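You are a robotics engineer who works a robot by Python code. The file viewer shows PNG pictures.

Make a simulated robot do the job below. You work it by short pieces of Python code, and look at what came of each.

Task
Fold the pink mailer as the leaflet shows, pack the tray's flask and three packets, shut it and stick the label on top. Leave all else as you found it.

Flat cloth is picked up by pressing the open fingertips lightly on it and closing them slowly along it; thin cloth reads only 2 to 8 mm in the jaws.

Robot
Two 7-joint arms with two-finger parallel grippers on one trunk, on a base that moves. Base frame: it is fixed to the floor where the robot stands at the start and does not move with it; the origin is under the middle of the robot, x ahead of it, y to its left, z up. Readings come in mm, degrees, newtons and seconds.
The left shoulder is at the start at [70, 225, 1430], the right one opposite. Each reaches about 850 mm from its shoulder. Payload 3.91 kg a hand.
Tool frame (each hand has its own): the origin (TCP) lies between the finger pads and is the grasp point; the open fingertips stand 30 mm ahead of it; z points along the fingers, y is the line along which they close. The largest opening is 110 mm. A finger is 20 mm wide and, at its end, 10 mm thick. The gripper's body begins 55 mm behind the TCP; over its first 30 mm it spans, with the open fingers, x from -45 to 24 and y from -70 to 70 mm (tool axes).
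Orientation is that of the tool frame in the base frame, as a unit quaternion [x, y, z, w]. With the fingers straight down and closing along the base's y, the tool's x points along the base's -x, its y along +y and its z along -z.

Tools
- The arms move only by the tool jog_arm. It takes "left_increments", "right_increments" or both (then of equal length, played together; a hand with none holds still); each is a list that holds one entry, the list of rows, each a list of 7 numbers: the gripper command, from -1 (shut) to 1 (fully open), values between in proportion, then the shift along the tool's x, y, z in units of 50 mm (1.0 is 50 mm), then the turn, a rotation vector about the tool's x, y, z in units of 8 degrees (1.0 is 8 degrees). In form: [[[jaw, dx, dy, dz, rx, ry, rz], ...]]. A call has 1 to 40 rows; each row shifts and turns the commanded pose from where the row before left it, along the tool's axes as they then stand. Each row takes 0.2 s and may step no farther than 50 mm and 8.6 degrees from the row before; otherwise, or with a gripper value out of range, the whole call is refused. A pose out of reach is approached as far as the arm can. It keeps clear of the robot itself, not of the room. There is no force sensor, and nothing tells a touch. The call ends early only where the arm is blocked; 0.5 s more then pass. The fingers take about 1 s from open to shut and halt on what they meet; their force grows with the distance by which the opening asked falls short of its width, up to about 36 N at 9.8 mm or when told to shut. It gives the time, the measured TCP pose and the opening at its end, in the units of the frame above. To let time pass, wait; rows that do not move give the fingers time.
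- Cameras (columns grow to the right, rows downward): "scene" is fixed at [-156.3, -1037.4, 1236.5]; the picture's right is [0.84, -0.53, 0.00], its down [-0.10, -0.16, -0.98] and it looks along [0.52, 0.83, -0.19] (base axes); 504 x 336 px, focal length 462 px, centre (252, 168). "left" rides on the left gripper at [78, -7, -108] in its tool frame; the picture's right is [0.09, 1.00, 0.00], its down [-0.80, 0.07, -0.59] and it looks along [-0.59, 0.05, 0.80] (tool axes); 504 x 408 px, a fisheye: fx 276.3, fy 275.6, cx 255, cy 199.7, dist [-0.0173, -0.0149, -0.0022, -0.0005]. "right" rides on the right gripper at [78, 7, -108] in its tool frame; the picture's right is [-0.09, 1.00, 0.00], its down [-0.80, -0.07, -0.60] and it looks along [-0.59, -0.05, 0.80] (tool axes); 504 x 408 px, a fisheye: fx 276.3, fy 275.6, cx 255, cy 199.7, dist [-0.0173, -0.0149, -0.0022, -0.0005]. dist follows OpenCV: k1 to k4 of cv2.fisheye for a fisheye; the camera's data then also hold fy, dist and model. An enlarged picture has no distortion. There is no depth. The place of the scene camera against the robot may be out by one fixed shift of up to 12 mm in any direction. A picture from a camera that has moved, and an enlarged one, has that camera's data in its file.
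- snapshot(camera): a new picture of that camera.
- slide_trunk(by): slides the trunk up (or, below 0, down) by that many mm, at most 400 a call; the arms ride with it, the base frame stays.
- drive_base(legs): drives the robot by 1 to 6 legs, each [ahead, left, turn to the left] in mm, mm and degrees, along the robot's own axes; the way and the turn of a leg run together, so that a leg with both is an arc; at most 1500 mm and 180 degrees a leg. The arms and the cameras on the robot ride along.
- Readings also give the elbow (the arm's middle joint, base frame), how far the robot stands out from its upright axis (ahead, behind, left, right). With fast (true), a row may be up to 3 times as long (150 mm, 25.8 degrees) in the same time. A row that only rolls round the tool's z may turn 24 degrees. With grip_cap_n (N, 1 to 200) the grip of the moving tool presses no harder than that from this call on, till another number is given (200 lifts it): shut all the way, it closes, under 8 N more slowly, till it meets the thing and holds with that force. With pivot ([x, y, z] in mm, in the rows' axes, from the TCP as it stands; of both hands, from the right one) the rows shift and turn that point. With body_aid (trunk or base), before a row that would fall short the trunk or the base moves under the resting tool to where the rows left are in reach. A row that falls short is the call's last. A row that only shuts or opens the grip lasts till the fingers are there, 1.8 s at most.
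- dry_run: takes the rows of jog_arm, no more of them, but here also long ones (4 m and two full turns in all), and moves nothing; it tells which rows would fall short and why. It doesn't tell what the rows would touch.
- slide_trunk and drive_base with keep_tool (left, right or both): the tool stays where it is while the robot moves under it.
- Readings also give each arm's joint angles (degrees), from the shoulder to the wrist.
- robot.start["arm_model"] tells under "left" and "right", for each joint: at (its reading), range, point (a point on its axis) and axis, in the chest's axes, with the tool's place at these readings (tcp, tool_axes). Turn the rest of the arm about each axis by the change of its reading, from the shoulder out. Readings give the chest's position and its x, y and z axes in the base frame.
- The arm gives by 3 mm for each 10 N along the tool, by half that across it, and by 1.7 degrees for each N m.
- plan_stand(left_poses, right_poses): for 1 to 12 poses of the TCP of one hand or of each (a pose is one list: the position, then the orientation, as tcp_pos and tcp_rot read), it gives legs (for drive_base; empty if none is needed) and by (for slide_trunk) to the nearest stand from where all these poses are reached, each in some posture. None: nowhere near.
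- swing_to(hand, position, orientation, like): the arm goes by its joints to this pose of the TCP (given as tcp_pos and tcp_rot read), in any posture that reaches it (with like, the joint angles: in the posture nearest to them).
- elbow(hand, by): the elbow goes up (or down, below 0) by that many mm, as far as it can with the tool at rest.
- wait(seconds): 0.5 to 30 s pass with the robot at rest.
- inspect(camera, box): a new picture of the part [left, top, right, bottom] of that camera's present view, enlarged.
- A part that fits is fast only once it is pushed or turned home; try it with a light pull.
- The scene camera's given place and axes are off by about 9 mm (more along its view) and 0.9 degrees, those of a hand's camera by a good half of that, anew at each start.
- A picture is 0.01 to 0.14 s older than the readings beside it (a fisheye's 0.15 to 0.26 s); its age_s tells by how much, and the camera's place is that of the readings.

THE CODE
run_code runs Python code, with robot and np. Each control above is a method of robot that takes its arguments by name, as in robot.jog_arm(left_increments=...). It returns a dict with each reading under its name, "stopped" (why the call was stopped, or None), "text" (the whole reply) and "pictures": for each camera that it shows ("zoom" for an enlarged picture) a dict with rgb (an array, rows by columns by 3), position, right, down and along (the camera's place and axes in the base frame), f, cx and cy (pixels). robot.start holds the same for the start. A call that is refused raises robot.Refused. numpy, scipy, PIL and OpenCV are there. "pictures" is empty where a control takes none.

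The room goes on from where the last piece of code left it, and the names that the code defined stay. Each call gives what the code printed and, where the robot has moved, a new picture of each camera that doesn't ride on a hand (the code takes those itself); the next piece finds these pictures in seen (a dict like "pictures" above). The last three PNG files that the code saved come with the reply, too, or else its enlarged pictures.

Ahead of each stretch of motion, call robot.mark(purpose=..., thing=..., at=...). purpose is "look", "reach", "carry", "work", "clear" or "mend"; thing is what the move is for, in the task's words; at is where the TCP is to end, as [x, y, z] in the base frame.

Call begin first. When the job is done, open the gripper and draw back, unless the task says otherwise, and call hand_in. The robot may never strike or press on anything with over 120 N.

Request:
begin()

```text
The code runs in /workdir/runs/start0.
clock: 0.0
left_tcp_pos: [338.9, 363.6, 950.0]
left_tcp_rot: [0.0, 1.0, 0.0, -0.001]
left_grip_width: 110.4
left_joint angles: [-14.4, -4.5, 21.7, 109.3, 16.8, -94.4, -38.9]
left_elbow: [13.5, 210.3, 1134.9]
right_tcp_pos: [441.3, -30.5, 1020.7]
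right_tcp_rot: [0.0, 1.0, -0.001, 0.0]
right_grip_width: 109.8
right_joint angles: [7.9, -3.6, -28.1, 96.6, 2.0, -105.2, 26.4]
right_elbow: [127.2, -198.8, 1137.8]
trunk travel left (down, up): [-925.0, 15.0]
robot x, y, heading: [-0.9, 1.2, -0.1]
stands out: [492.0, 265.0, 434.0, 283.0]
chest position: [4.3, 2.2, 1430.2]
chest axes: [[1.0, 0.0, -0.0025], [0.0, 1.0, -0.0009], [0.0025, 0.0009, 1.0]]
at 0 s; pictures: scene
```

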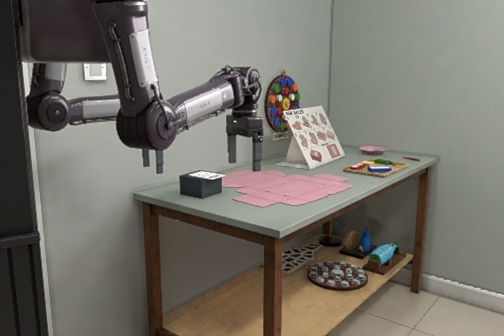

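```python
from PIL import Image
import json
def save(p,name):
    Image.fromarray(np.asarray(p['rgb']).astype(np.uint8)).save(name)
print(robot.start.keys())
r=robot.inspect(camera='scene',box=[270,95,360,175]); save(r['pictures']['zoom'],'z1.png')
print({k:v for k,v in r['pictures']['zoom'].items() if k!='rgb'}, r['pictures']['zoom']['rgb'].shape)
r=robot.inspect(camera='scene',box=[170,140,370,230]); save(r['pictures']['zoom'],'z2.png')
r=robot.inspect(camera='scene',box=[335,135,425,190]); save(r['pictures']['zoom'],'z3.png')
print(robot.start['arm_model'])
```

```text
dict_keys(['stopped', 'text', 'clock', 'left_tcp_pos', 'left_tcp_rot', 'left_grip_width', 'left_joint angles', 'left_elbow', 'right_tcp_pos', 'right_tcp_rot', 'right_grip_width', 'right_joint angles', 'right_elbow', 'trunk travel left (down, up)', 'robot x, y, heading', 'stands out', 'chest position', 'chest axes', 'pictures', 'arm_model'])
{'position': array([ -156.3, -1037.4,  1236.5]), 'right': array([ 0.845 , -0.5348,  0.    ]), 'down': array([-0.1034, -0.1634, -0.9811]), 'along': array([ 0.5247,  0.8291, -0.1933]), 'f': 1938.6, 'cx': -12.6, 'cy': 306.6, 'age_s': 0.023} (336, 504, 3)
{'left': {'at': [-14.38, -4.46, 21.7, 109.29, 16.84, -94.4, -38.88], 'range': [[-66.0, 170.0], [-23.0, 147.0], [-147.0, 147.0], [2.0, 144.0], [-84.0, 84.0], [-115.0, 115.0], [-172.0, 172.0]], 'point': [[66.4, 153.7, 0.5], [66.4, 223.7, 0.6], [44.3, 216.8, -86.4], [10.7, 208.0, -294.5], [275.4, 315.4, -292.3], [333.6, 362.4, -286.3], [333.8, 362.4, -341.3]], 'axis': [[0.0, -1.0, -0.0009], [0.9693, 0.0002, -0.246], [0.2452, 0.0768, 0.9664], [0.3761, -0.9263, -0.0218], [-0.0637, -0.0493, 0.9967], [0.6277, -0.7784, 0.0016], [-0.004, -0.0011, 1.0]], 'slides': [False, False, False, False, False, False, False], 'tcp': [334.4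, 362.6, -476.3], 'tool_axes': [[-1.0, -0.0001, -0.004], [-0.0001, 1.0, 0.0011], [0.004, 0.0011, -1.0]]}, 'right': {'at': [7.88, -3.59, -28.11, 96.65, 2.0, -105.21, 26.38], 'range': [[-66.0, 170.0], [-23.0, 147.0], [-147.0, 147.0], [2.0, 144.0], [-84.0, 84.0], [-115.0, 115.0], [-172.0, 172.0]], 'point': [[66.4, -156.3, 0.2], [66.4, -226.3, 0.2], [78.9, -220.6, -88.8], [125.5, -197.8, -293.3], [371.8, -64.5, -236.7], [436.6, -32.4, -216.7], [436.8, -32.3, -271.7]], 'axis': [[0.0, -1.0, -0.0009], [-0.9902, 0.0001, -0.1396], [0.1393, 0.0635, -0.9882], [0.4743, -0.8803, 0.0103], [0.239, 0.1175, -0.9639], [0.4444, -0.8958, 0.001], [0.0041, 0.001, -1.0]], 'slides': [False, False, False, False, False, False, False], 'tcp': [437.3, -32.2, -406.7], 'tool_axes': [[-1.0, -0.0002, -0.0041], [-0.0002, 1.0, 0.001], [0.0041, 0.001, -1.0]]}}
at 0 s; pictures: z1.png, z2.png, z3.png
```

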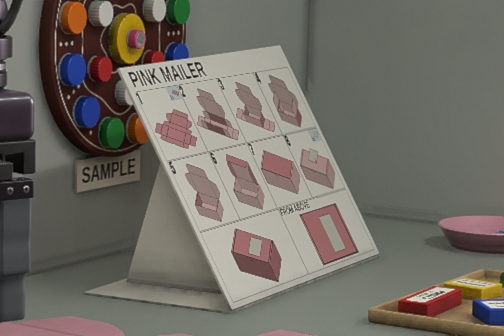

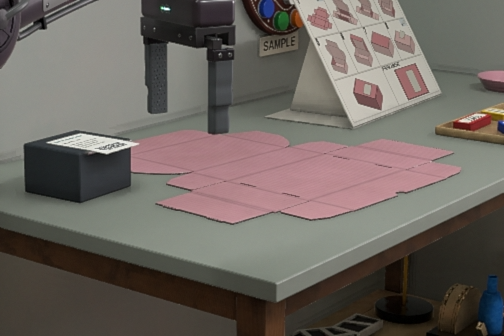

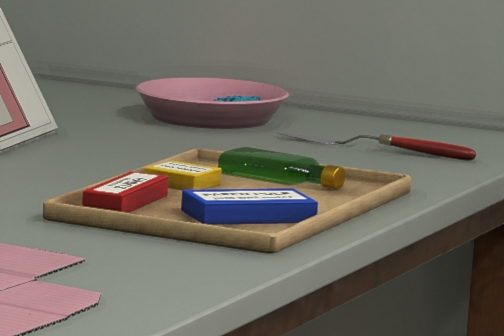

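```python
for c in ['left','right']:
    r=robot.snapshot(camera=c); p=r['pictures'][c]; save(p,c+'.png'); print({k:v for k,v in p.items() if k!='rgb'})
print(r['text'])
```

```text
{'position': array([ 263.3,  357. , 1059.6]), 'right': array([-0.0875,  0.9962,  0.0026]), 'down': array([0.8018, 0.0688, 0.5936]), 'along': array([ 0.5911,  0.0539, -0.8048]), 'f': 276.3, 'cx': 255.0, 'cy': 199.7, 'fy': 275.6, 'dist': array([-0.0173, -0.0149, -0.0022, -0.0005]), 'model': 'fisheye', 'age_s': 0.202}
{'position': array([ 365.3,  -23.4, 1130.4]), 'right': array([ 8.93e-02,  9.96e-01, -1.00e-04]), 'down': array([ 0.8014, -0.0718,  0.5938]), 'along': array([ 0.5914, -0.0532, -0.8046]), 'f': 276.3, 'cx': 255.0, 'cy': 199.7, 'fy': 275.6, 'dist': array([-0.0173, -0.0149, -0.0022, -0.0005]), 'model': 'fisheye', 'age_s': 0.211}
taken
at 0 s; pictures: left.png, right.png
```

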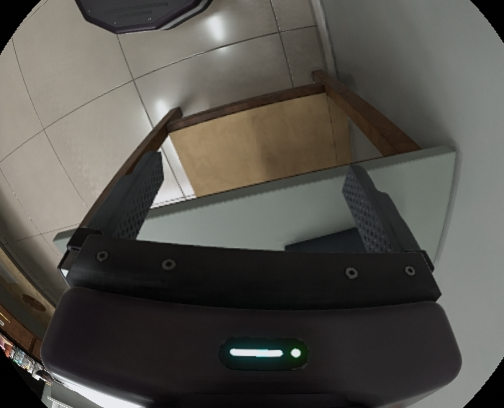

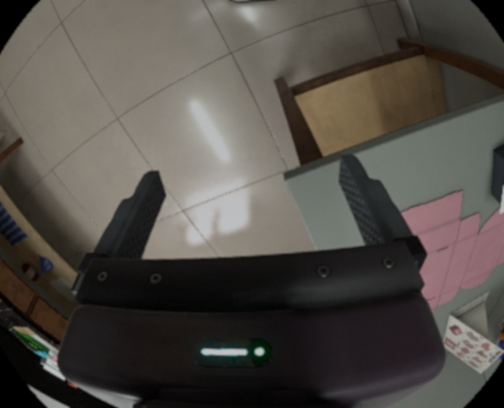

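```python
import cv2
from scipy.spatial.transform import Rotation as Rot
def up(name,k=2):
    im=Image.open(name); im.resize((im.width*k,im.height*k),Image.LANCZOS).save(name)
def zoom(cam,box,name,k=2):
    r=robot.inspect(camera=cam,box=box); p=r['pictures']['zoom']; save(p,name); up(name,k); return p
zA=zoom('scene',[280,102,340,142],'z1.png',3)
zB=zoom('scene',[290,130,350,170],'z2.png',3)
zC=zoom('scene',[215,160,355,215],'z3.png',3)
print(zC['rgb'].shape)
```

```text
(336, 504, 3)
at 0 s; pictures: z1.png, z2.png, z3.png
```

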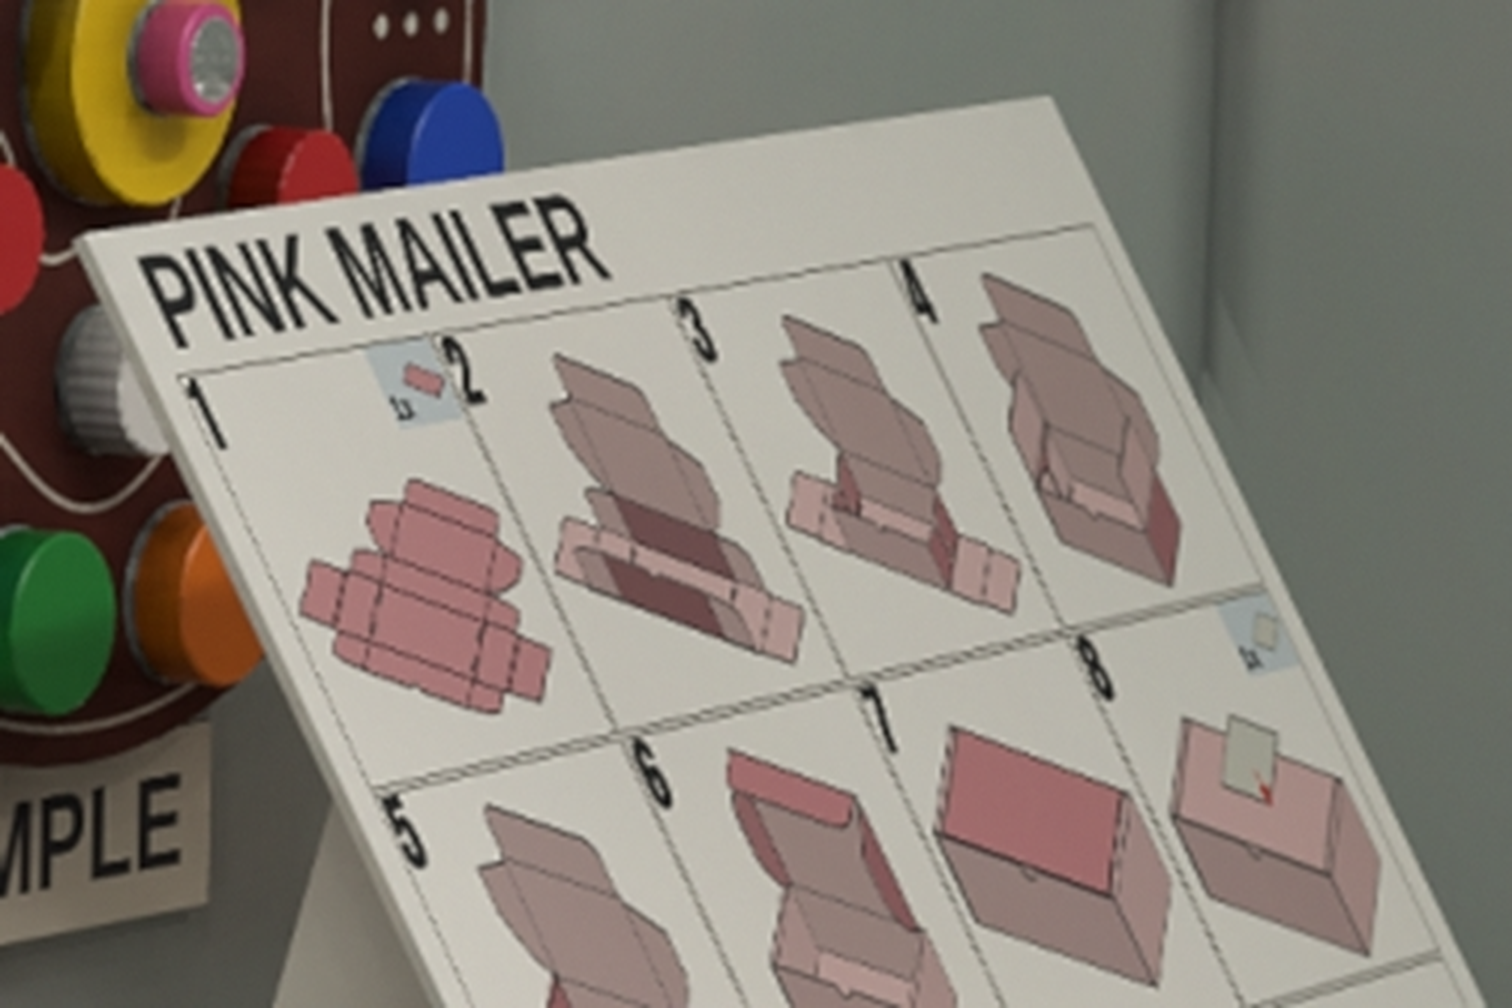

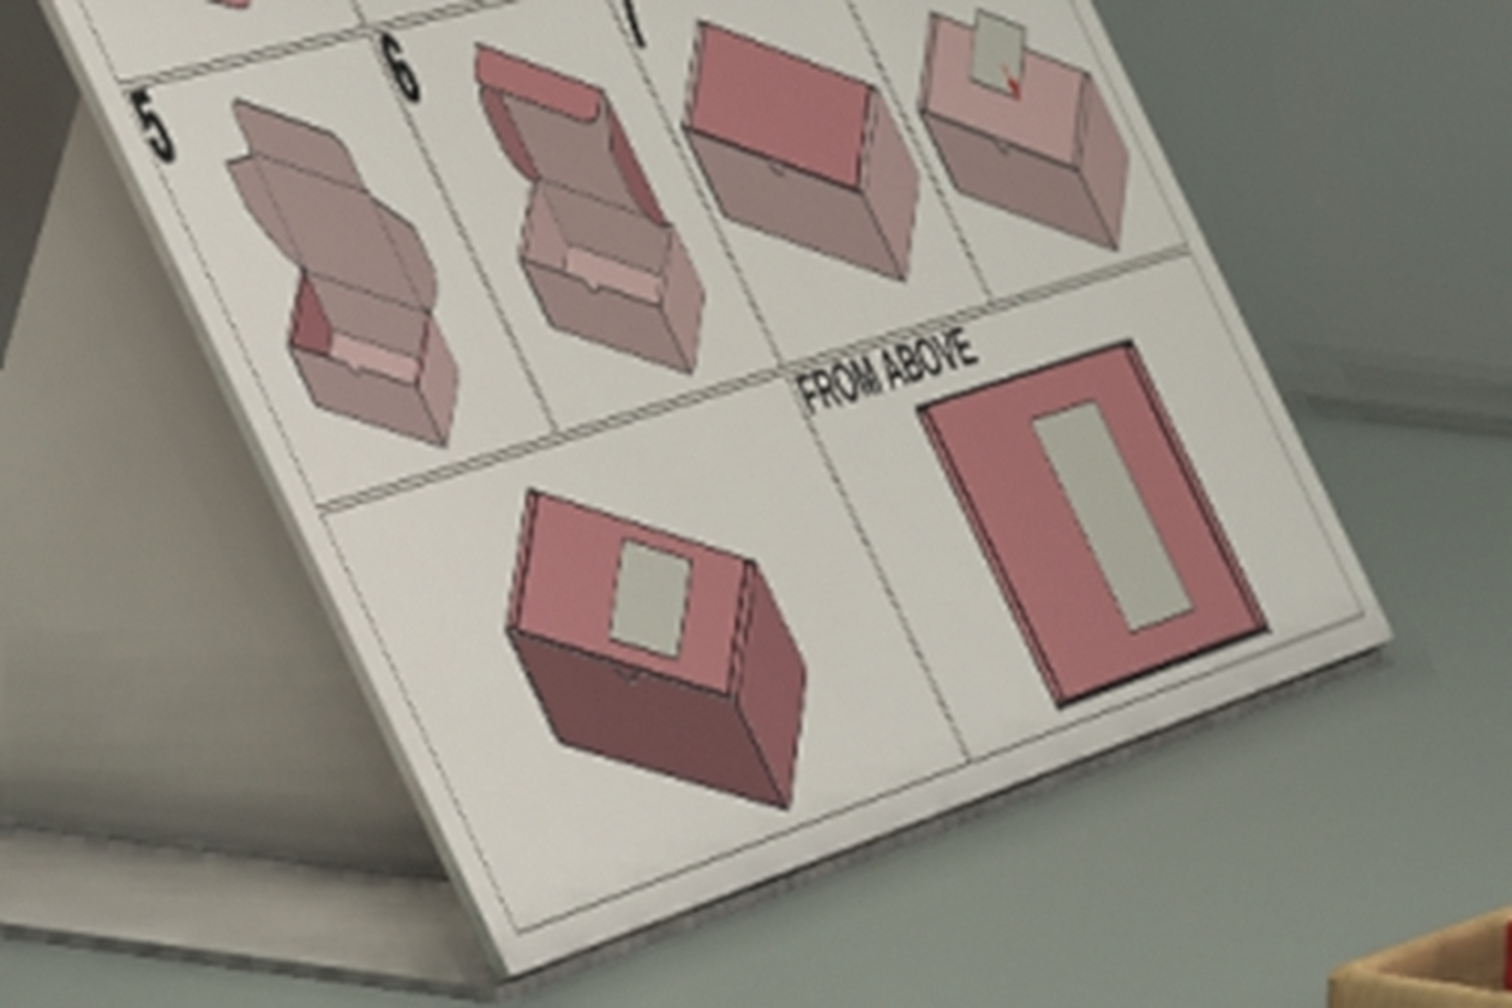

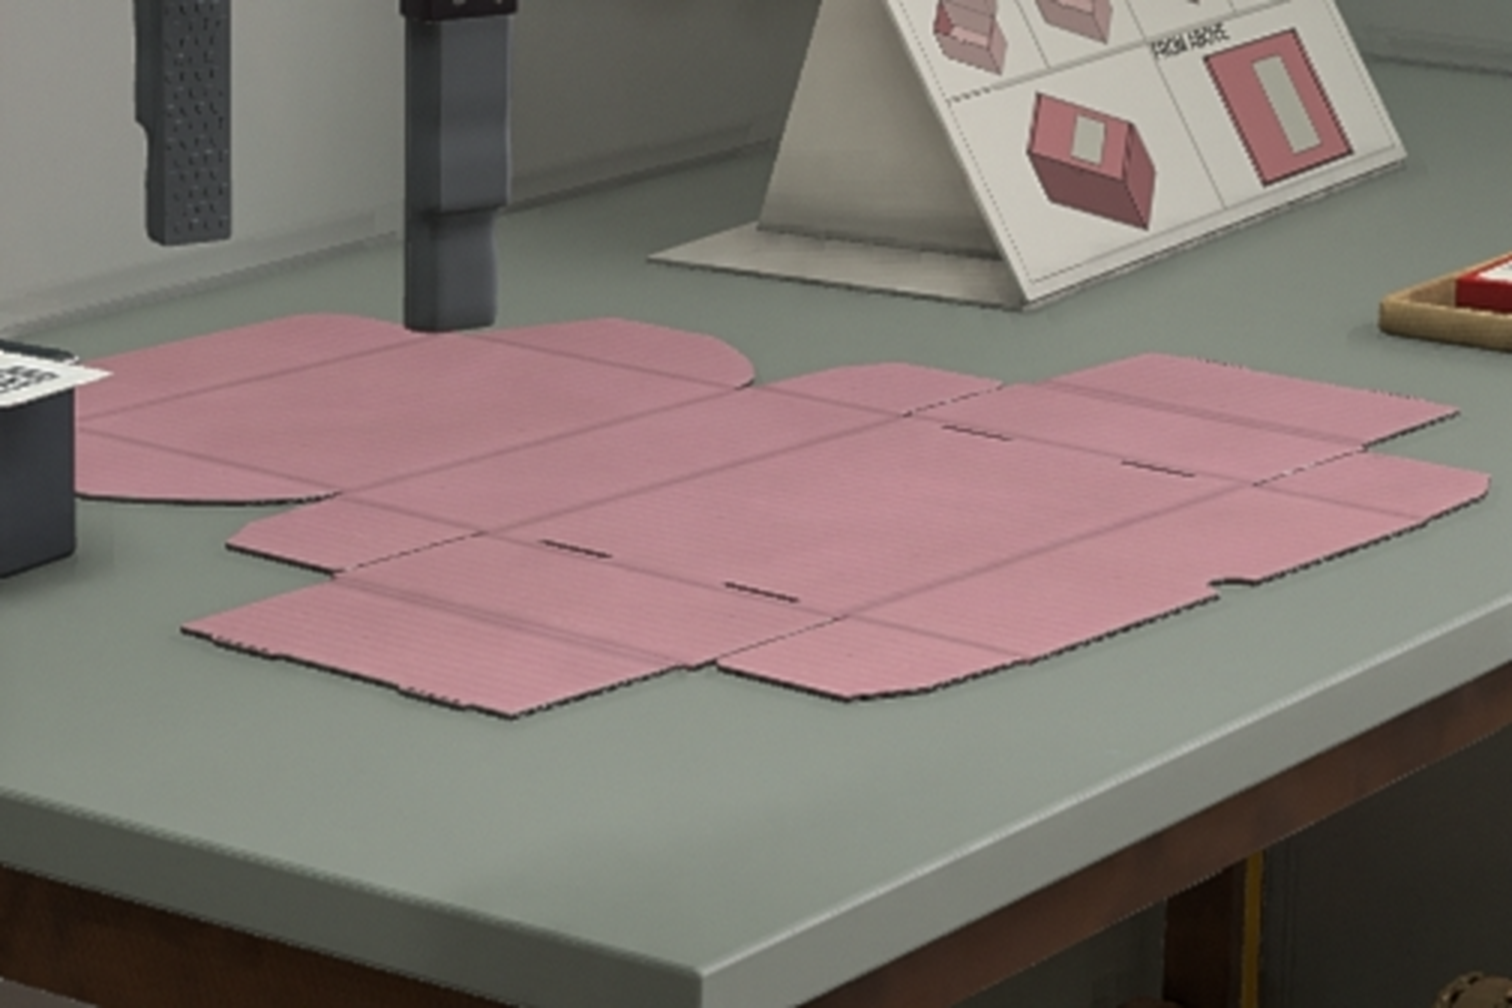

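```python
def ray(p,u,v):
    R=np.array([p['right'],p['down'],p['along']],float)
    if p.get('model')=='fisheye':
        K=np.array([[p['f'],0,p['cx']],[0,p['fy'],p['cy']],[0,0,1.]])
        x=(u-p['cx'])/p['f']; y=(v-p['cy'])/p['fy']; td=np.hypot(x,y); t=td; k=p['dist']
        for i in range(20):
            t=td/(1+k[0]*t**2+k[1]*t**4+k[2]*t**6+k[3]*t**8)
        d=np.array([np.sin(t)*x/max(td,1e-9),np.sin(t)*y/max(td,1e-9),np.cos(t)])
    else:
        d=np.array([(u-p['cx'])/p['f'],(v-p['cy'])/p.get('fy',p['f']),1.]); d/=np.linalg.norm(d)
    return np.array(p['position'],float), d@R
def proj(p,X):
    R=np.array([p['right'],p['down'],p['along']],float)
    c=(np.asarray(X,float)-np.array(p['position'],float))@R.T
    if p.get('model')=='fisheye':
        r=np.hypot(c[...,0],c[...,1]); t=np.arctan2(r,c[...,2]); k=p['dist']
        td=t*(1+k[0]*t**2+k[1]*t**4+k[2]*t**6+k[3]*t**8); r=np.maximum(r,1e-9)
        return np.stack([p['cx']+p['f']*td*c[...,0]/r,p['cy']+p['fy']*td*c[...,1]/r],-1)
    return np.stack([p['cx']+p['f']*c[...,0]/c[...,2],p['cy']+p.get('fy',p['f'])*c[...,1]/c[...,2]],-1)
def onz(p,u,v,z):
    o,d=ray(p,u,v); return o+d*(z-o[2])/d[2]
def tri(rays):
    A=np.zeros((3,3));b=np.zeros(3)
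    for o,d in rays:
        M=np.eye(3)-np.outer(d,d);A+=M;b+=M@o
    X=np.linalg.solve(A,b)
    return X,[float(np.linalg.norm(np.cross(X-o,d))) for o,d in rays]
zR1=zoom('right',[250,130,340,230],'z1.png',2)
zR2=zoom('right',[385,170,504,320],'z2.png',2)
zS=zoom('scene',[120,160,300,260],'z3.png',2)
print(zR1['rgb'].shape,zR2['rgb'].shape)
print({k:v for k,v in zR2.items() if k!='rgb'})
```

```text
(504, 504, 3) (504, 504, 3)
{'position': array([ 365.3,  -23.4, 1130.4]), 'right': array([ 8.93e-02,  9.96e-01, -1.00e-04]), 'down': array([ 0.8014, -0.0718,  0.5938]), 'along': array([ 0.5914, -0.0532, -0.8046]), 'f': 489.4, 'cx': -251.8, 'cy': 108.1, 'age_s': 0.211}
at 0 s; pictures: z1.png, z2.png, z3.png
```

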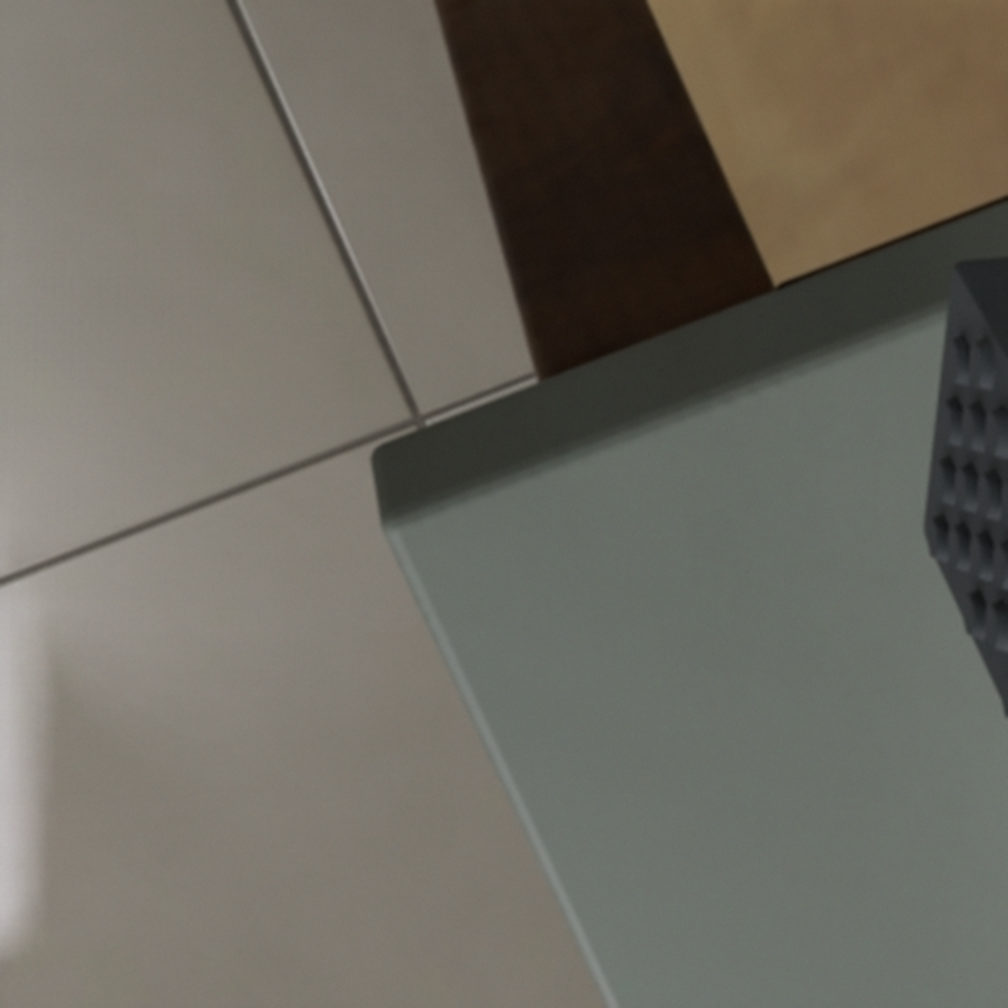

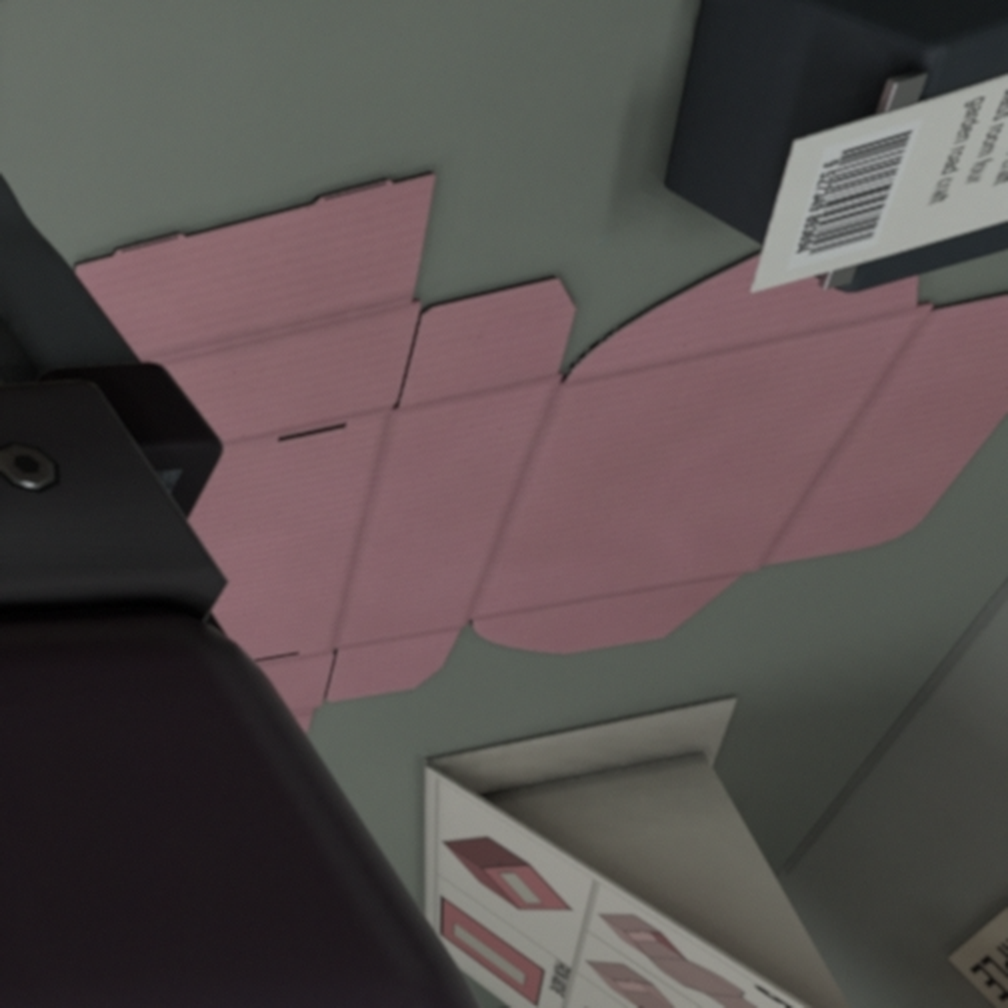

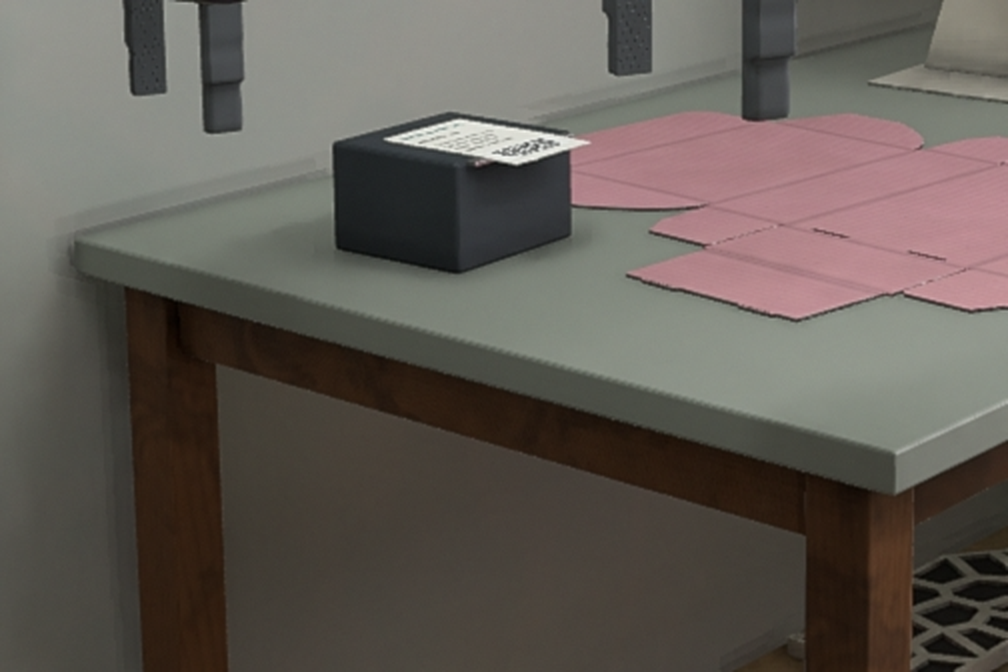

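```python
def rk(p,u,v,k): return ray(p,(u+.5)/k-.5,(v+.5)/k-.5)
print('table corner',tri([rk(zR1,388,527,2),rk(zS,895,452,2)]))
pairs={'innerL back':((433,175),(181,629)),'innerL front':((76,267),(513,714)),'floor BL':((397,406),(480,534)),'floor BR':((335,651),(905,414)),'lid hinge L':((565,378),(340,491)),'lid hinge R':((472,621),(753,386)),'leaflet':((427,765),(1025,305))}
for k,(a,b) in pairs.items():
    X,e=tri([rk(zR2,*a,2),rk(zC,*b,3)]); print(k,X.round(1),np.round(e,1))
```

```text
table corner (array([587.53878597,  -1.47282185, 797.91454047]), [6.455019819756936, 6.454994971555087])
innerL back [609.9 313.1 820.3] [4.3 4.3]
innerL front [657.6 196.3 810.4] [7.4 7.4]
floor BL [752.6 362.6 818.7] [9.3 9.3]
floor BR [998.8 442.2 810.6] [14.1 14.1]
lid hinge L [729.1 416.7 827.1] [9. 9.]
lid hinge R [971.9 508.1 812. ] [16.1 16.1]
leaflet [1168.7  576.6  810. ] [15.8 15.8]
at 0 s; pictures: none, as the robot has not moved
```

```python
def plan(p,z,org,ang,xr,yr,s=1.0):
    ca,sa=np.cos(np.radians(ang)),np.sin(np.radians(ang))
    xs=np.arange(xr[0],xr[1],1/s); ys=np.arange(yr[1],yr[0],-1/s)
    U,V=np.meshgrid(xs,ys)
    X=np.stack([org[0]+ca*U-sa*V,org[1]+sa*U+ca*V,np.full_like(U,z)],-1)
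    q=proj(p,X).astype(np.float32)
    return cv2.remap(np.asarray(p['rgb']).astype(np.uint8),q[...,0],q[...,1],cv2.INTER_CUBIC)
S0=robot.start['pictures']['scene']
for n,(u,v) in {'near':(280,230),'left':(133,194),'farfront':(440,157)}.items(): print(n,onz(S0,u,v,805).round())
tiles=[]
for box in ([125,150,275,250],[240,140,390,240],[320,120,450,206]):
    tiles.append(robot.inspect(camera='scene',box=box)['pictures']['zoom'])
acc=None
for t in tiles:
    im=plan(t,805,(0,0),0,(300,2300),(-100,1300),0.7)
    acc=im if acc is None else np.where(im.sum(-1,keepdims=True)>0,im,acc)
Image.fromarray(acc).save('z1.png')
zL=robot.inspect(camera='scene',box=[268,102,373,172])['pictures']['zoom']
def conv(a,b,u,v,k):
    o,d=rk(a,u,v,k); return proj(b,o+d*1000)
c=[conv(zA,zL,85,238,3),conv(zA,zL,1050,97,3),conv(zB,zL,1392,635,3),conv(zB,zL,510,975,3)]
W,H=1400,1100
out=np.zeros((H,W,3),np.uint8)
for z in (zA,zB):
    cc=np.float32([proj(z,ray(zL,*q)[0]+ray(zL,*q)[1]*1000) for q in c])
    M=cv2.getPerspectiveTransform(cc,np.float32([[0,0],[W,0],[W,H],[0,H]]))
    w=cv2.warpPerspective(np.asarray(z['rgb']).astype(np.uint8),M,(W,H),flags=cv2.INTER_CUBIC)
    m=cv2.erode((w.sum(-1)>0).astype(np.uint8),np.ones((15,15)))>0
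    out[m]=w[m]
Image.fromarray(out).save('z2.png')
```

```text
near [590.  -9. 805.]
left [366. 625. 805.]
farfront [2056.  525.  805.]
at 0 s; pictures: z1.png, z2.png
```

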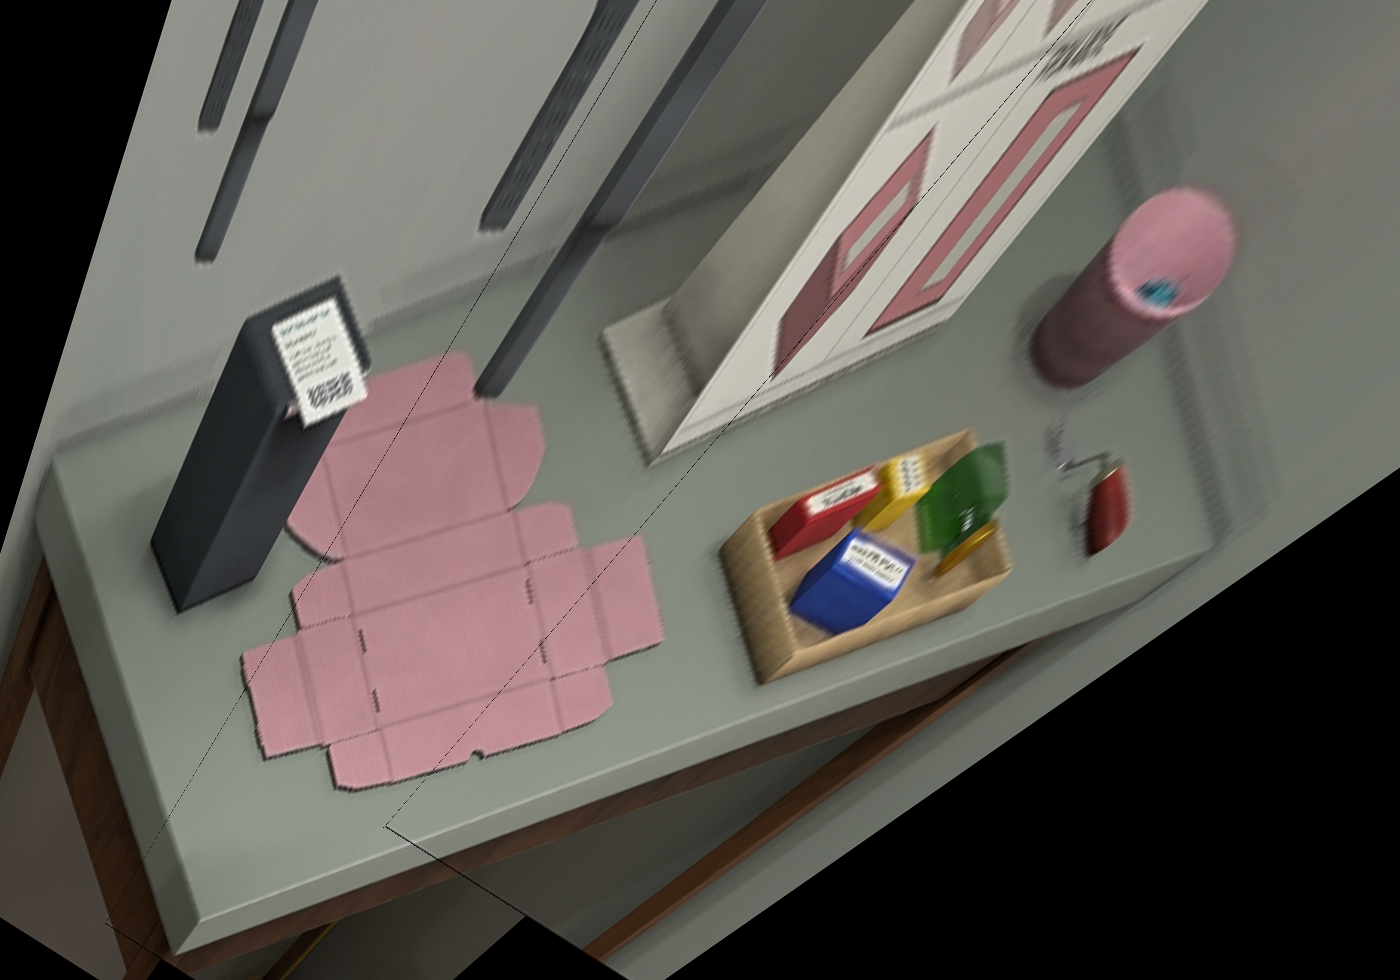

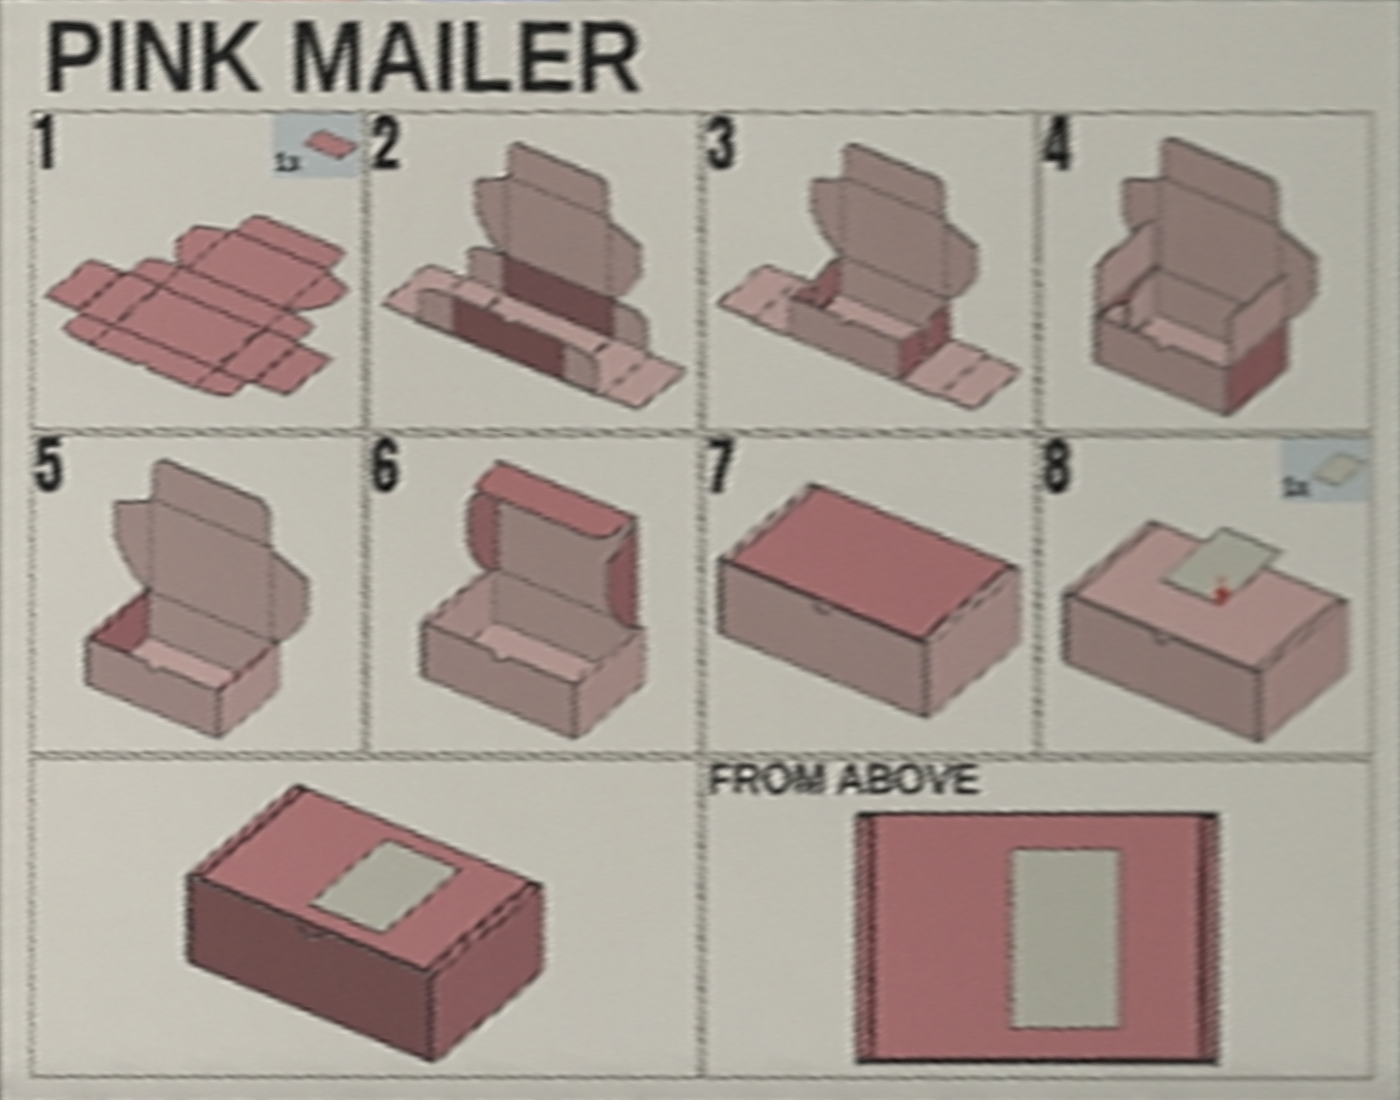

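```python
import time
pr=robot.snapshot(camera='right')['pictures']['right']; pl=robot.snapshot(camera='left')['pictures']['left']
im=plan(pr,0,(0,0),0,(-600,2400),(-2200,800),0.35)
for x in range(-500,2500,500):
    cv2.line(im,(int((x+600)*.35),0),(int((x+600)*.35),2000),(255,255,0),1); cv2.putText(im,str(x),(int((x+600)*.35),15),0,.5,(255,0,0),1)
for y in range(-2000,1000,500):
    cv2.line(im,(0,int((800-y)*.35)),(2000,int((800-y)*.35)),(255,255,0),1); cv2.putText(im,str(y),(0,int((800-y)*.35)),0,.5,(255,0,0),1)
Image.fromarray(im).save('z1.png')
save(S0,'z2.png'); up('z2.png',3)
z=zoom('right',[0,100,140,330],'z3.png',2)
```

```text
at 0 s; pictures: z1.png, z2.png, z3.png
```

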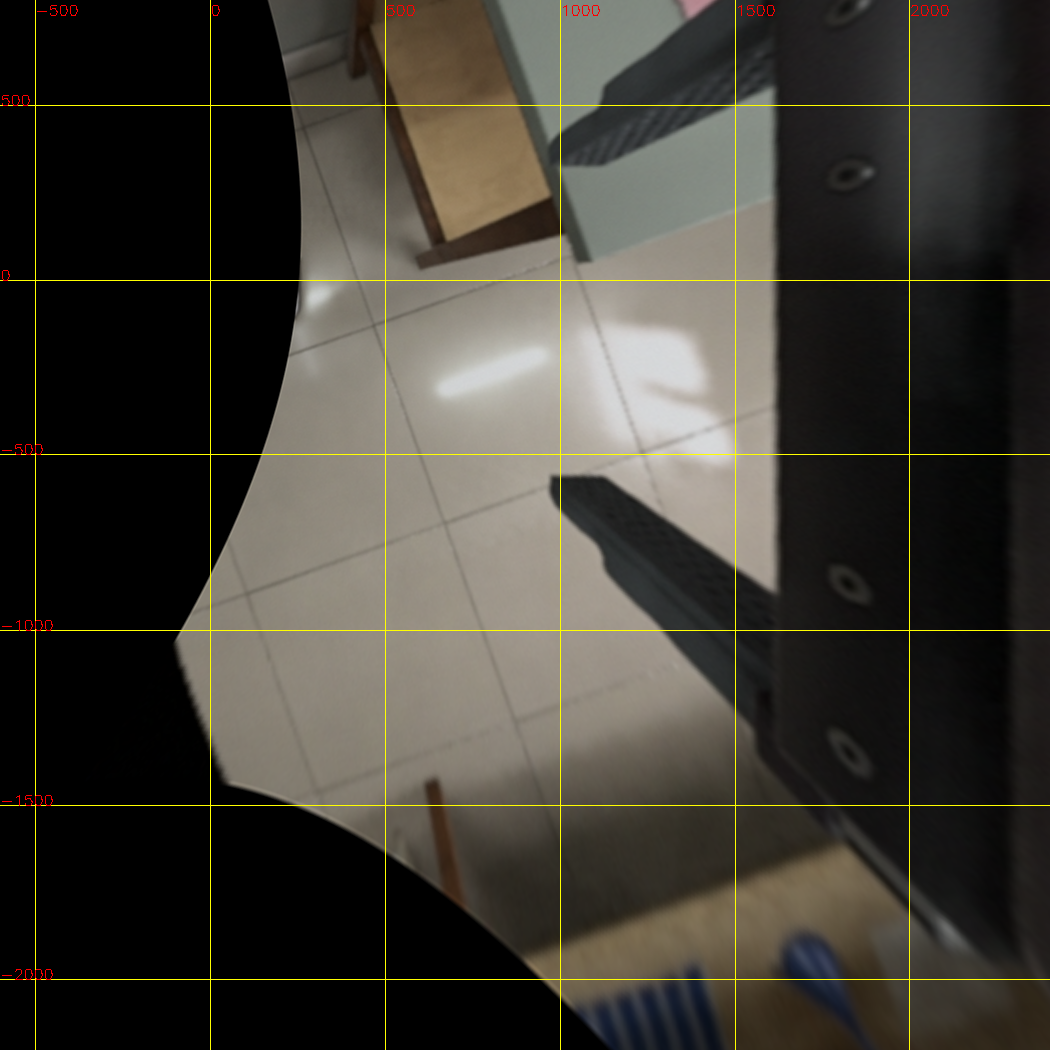

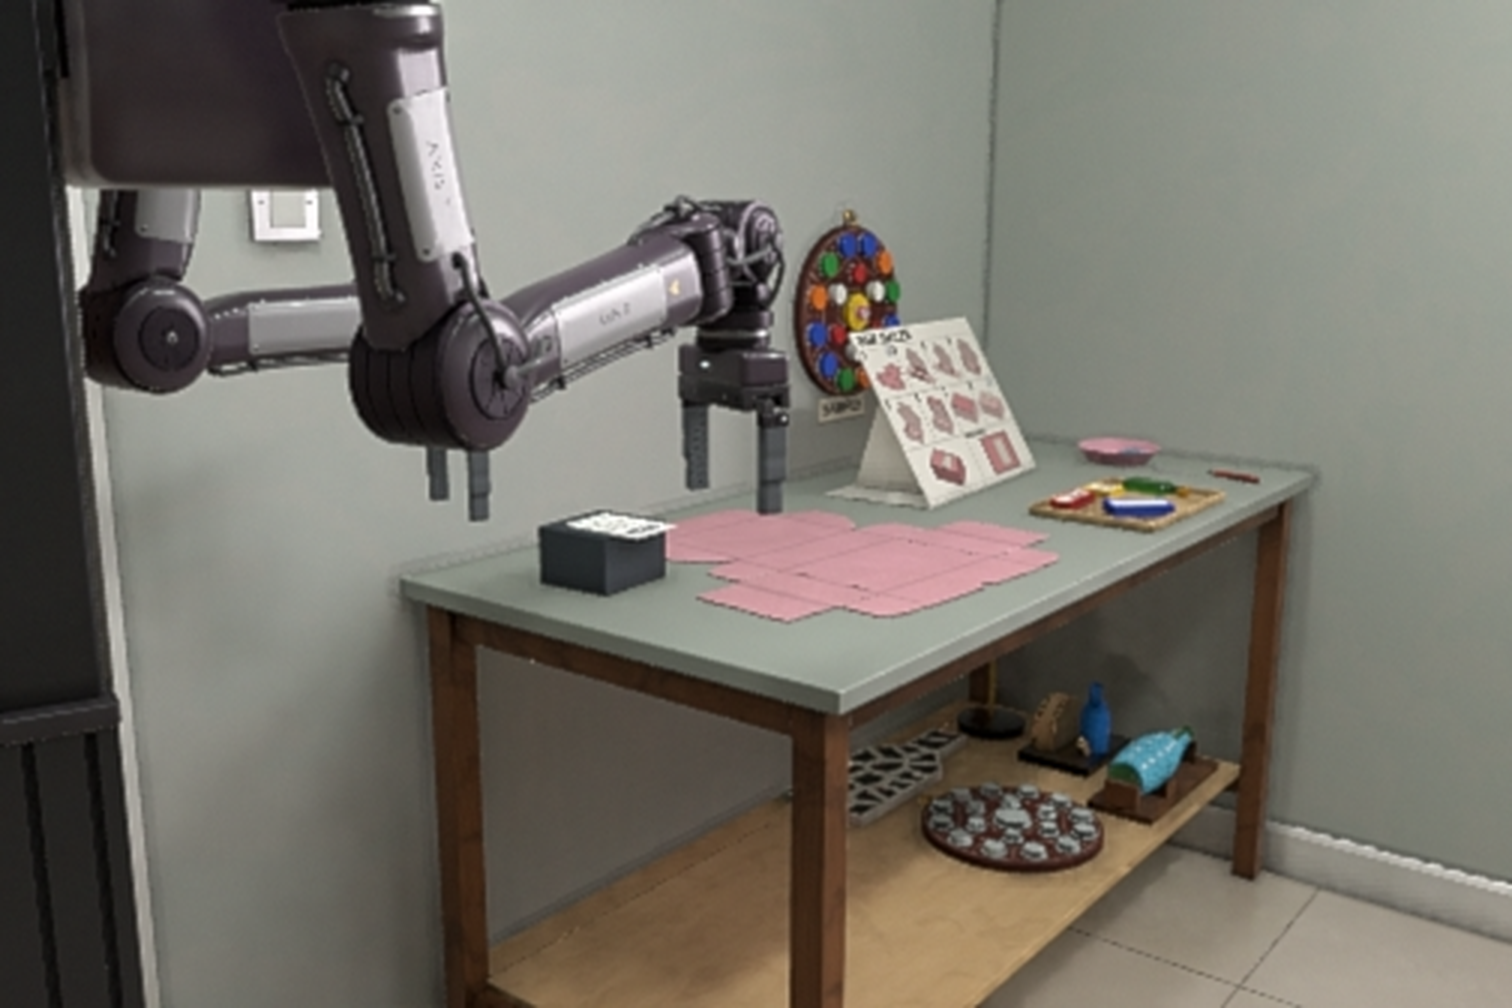

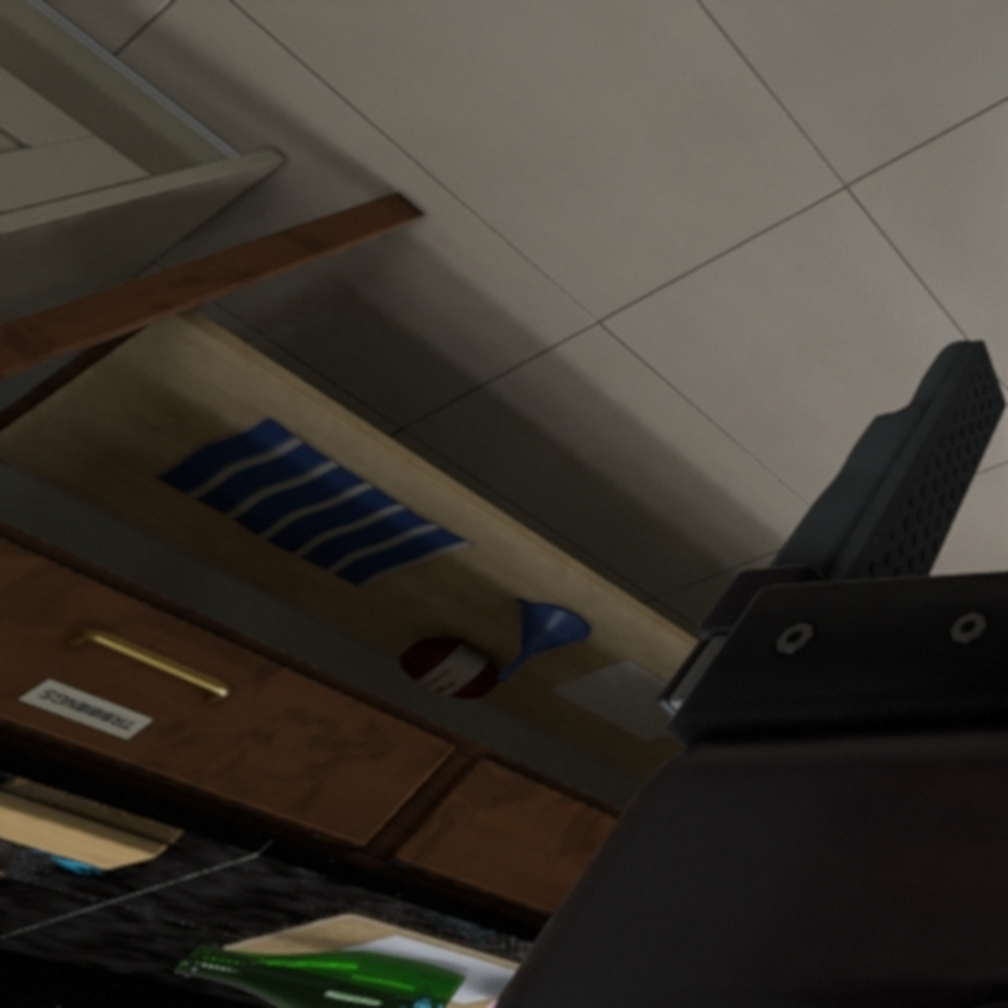

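```python
zG=zoom('scene',[205,100,295,180],'z1.png',3)
zE=zoom('scene',[228,185,288,213],'z2.png',3)
zD=zoom('scene',[172,160,238,204],'z3.png',3)
```

```text
at 0 s; pictures: z1.png, z2.png, z3.png
```

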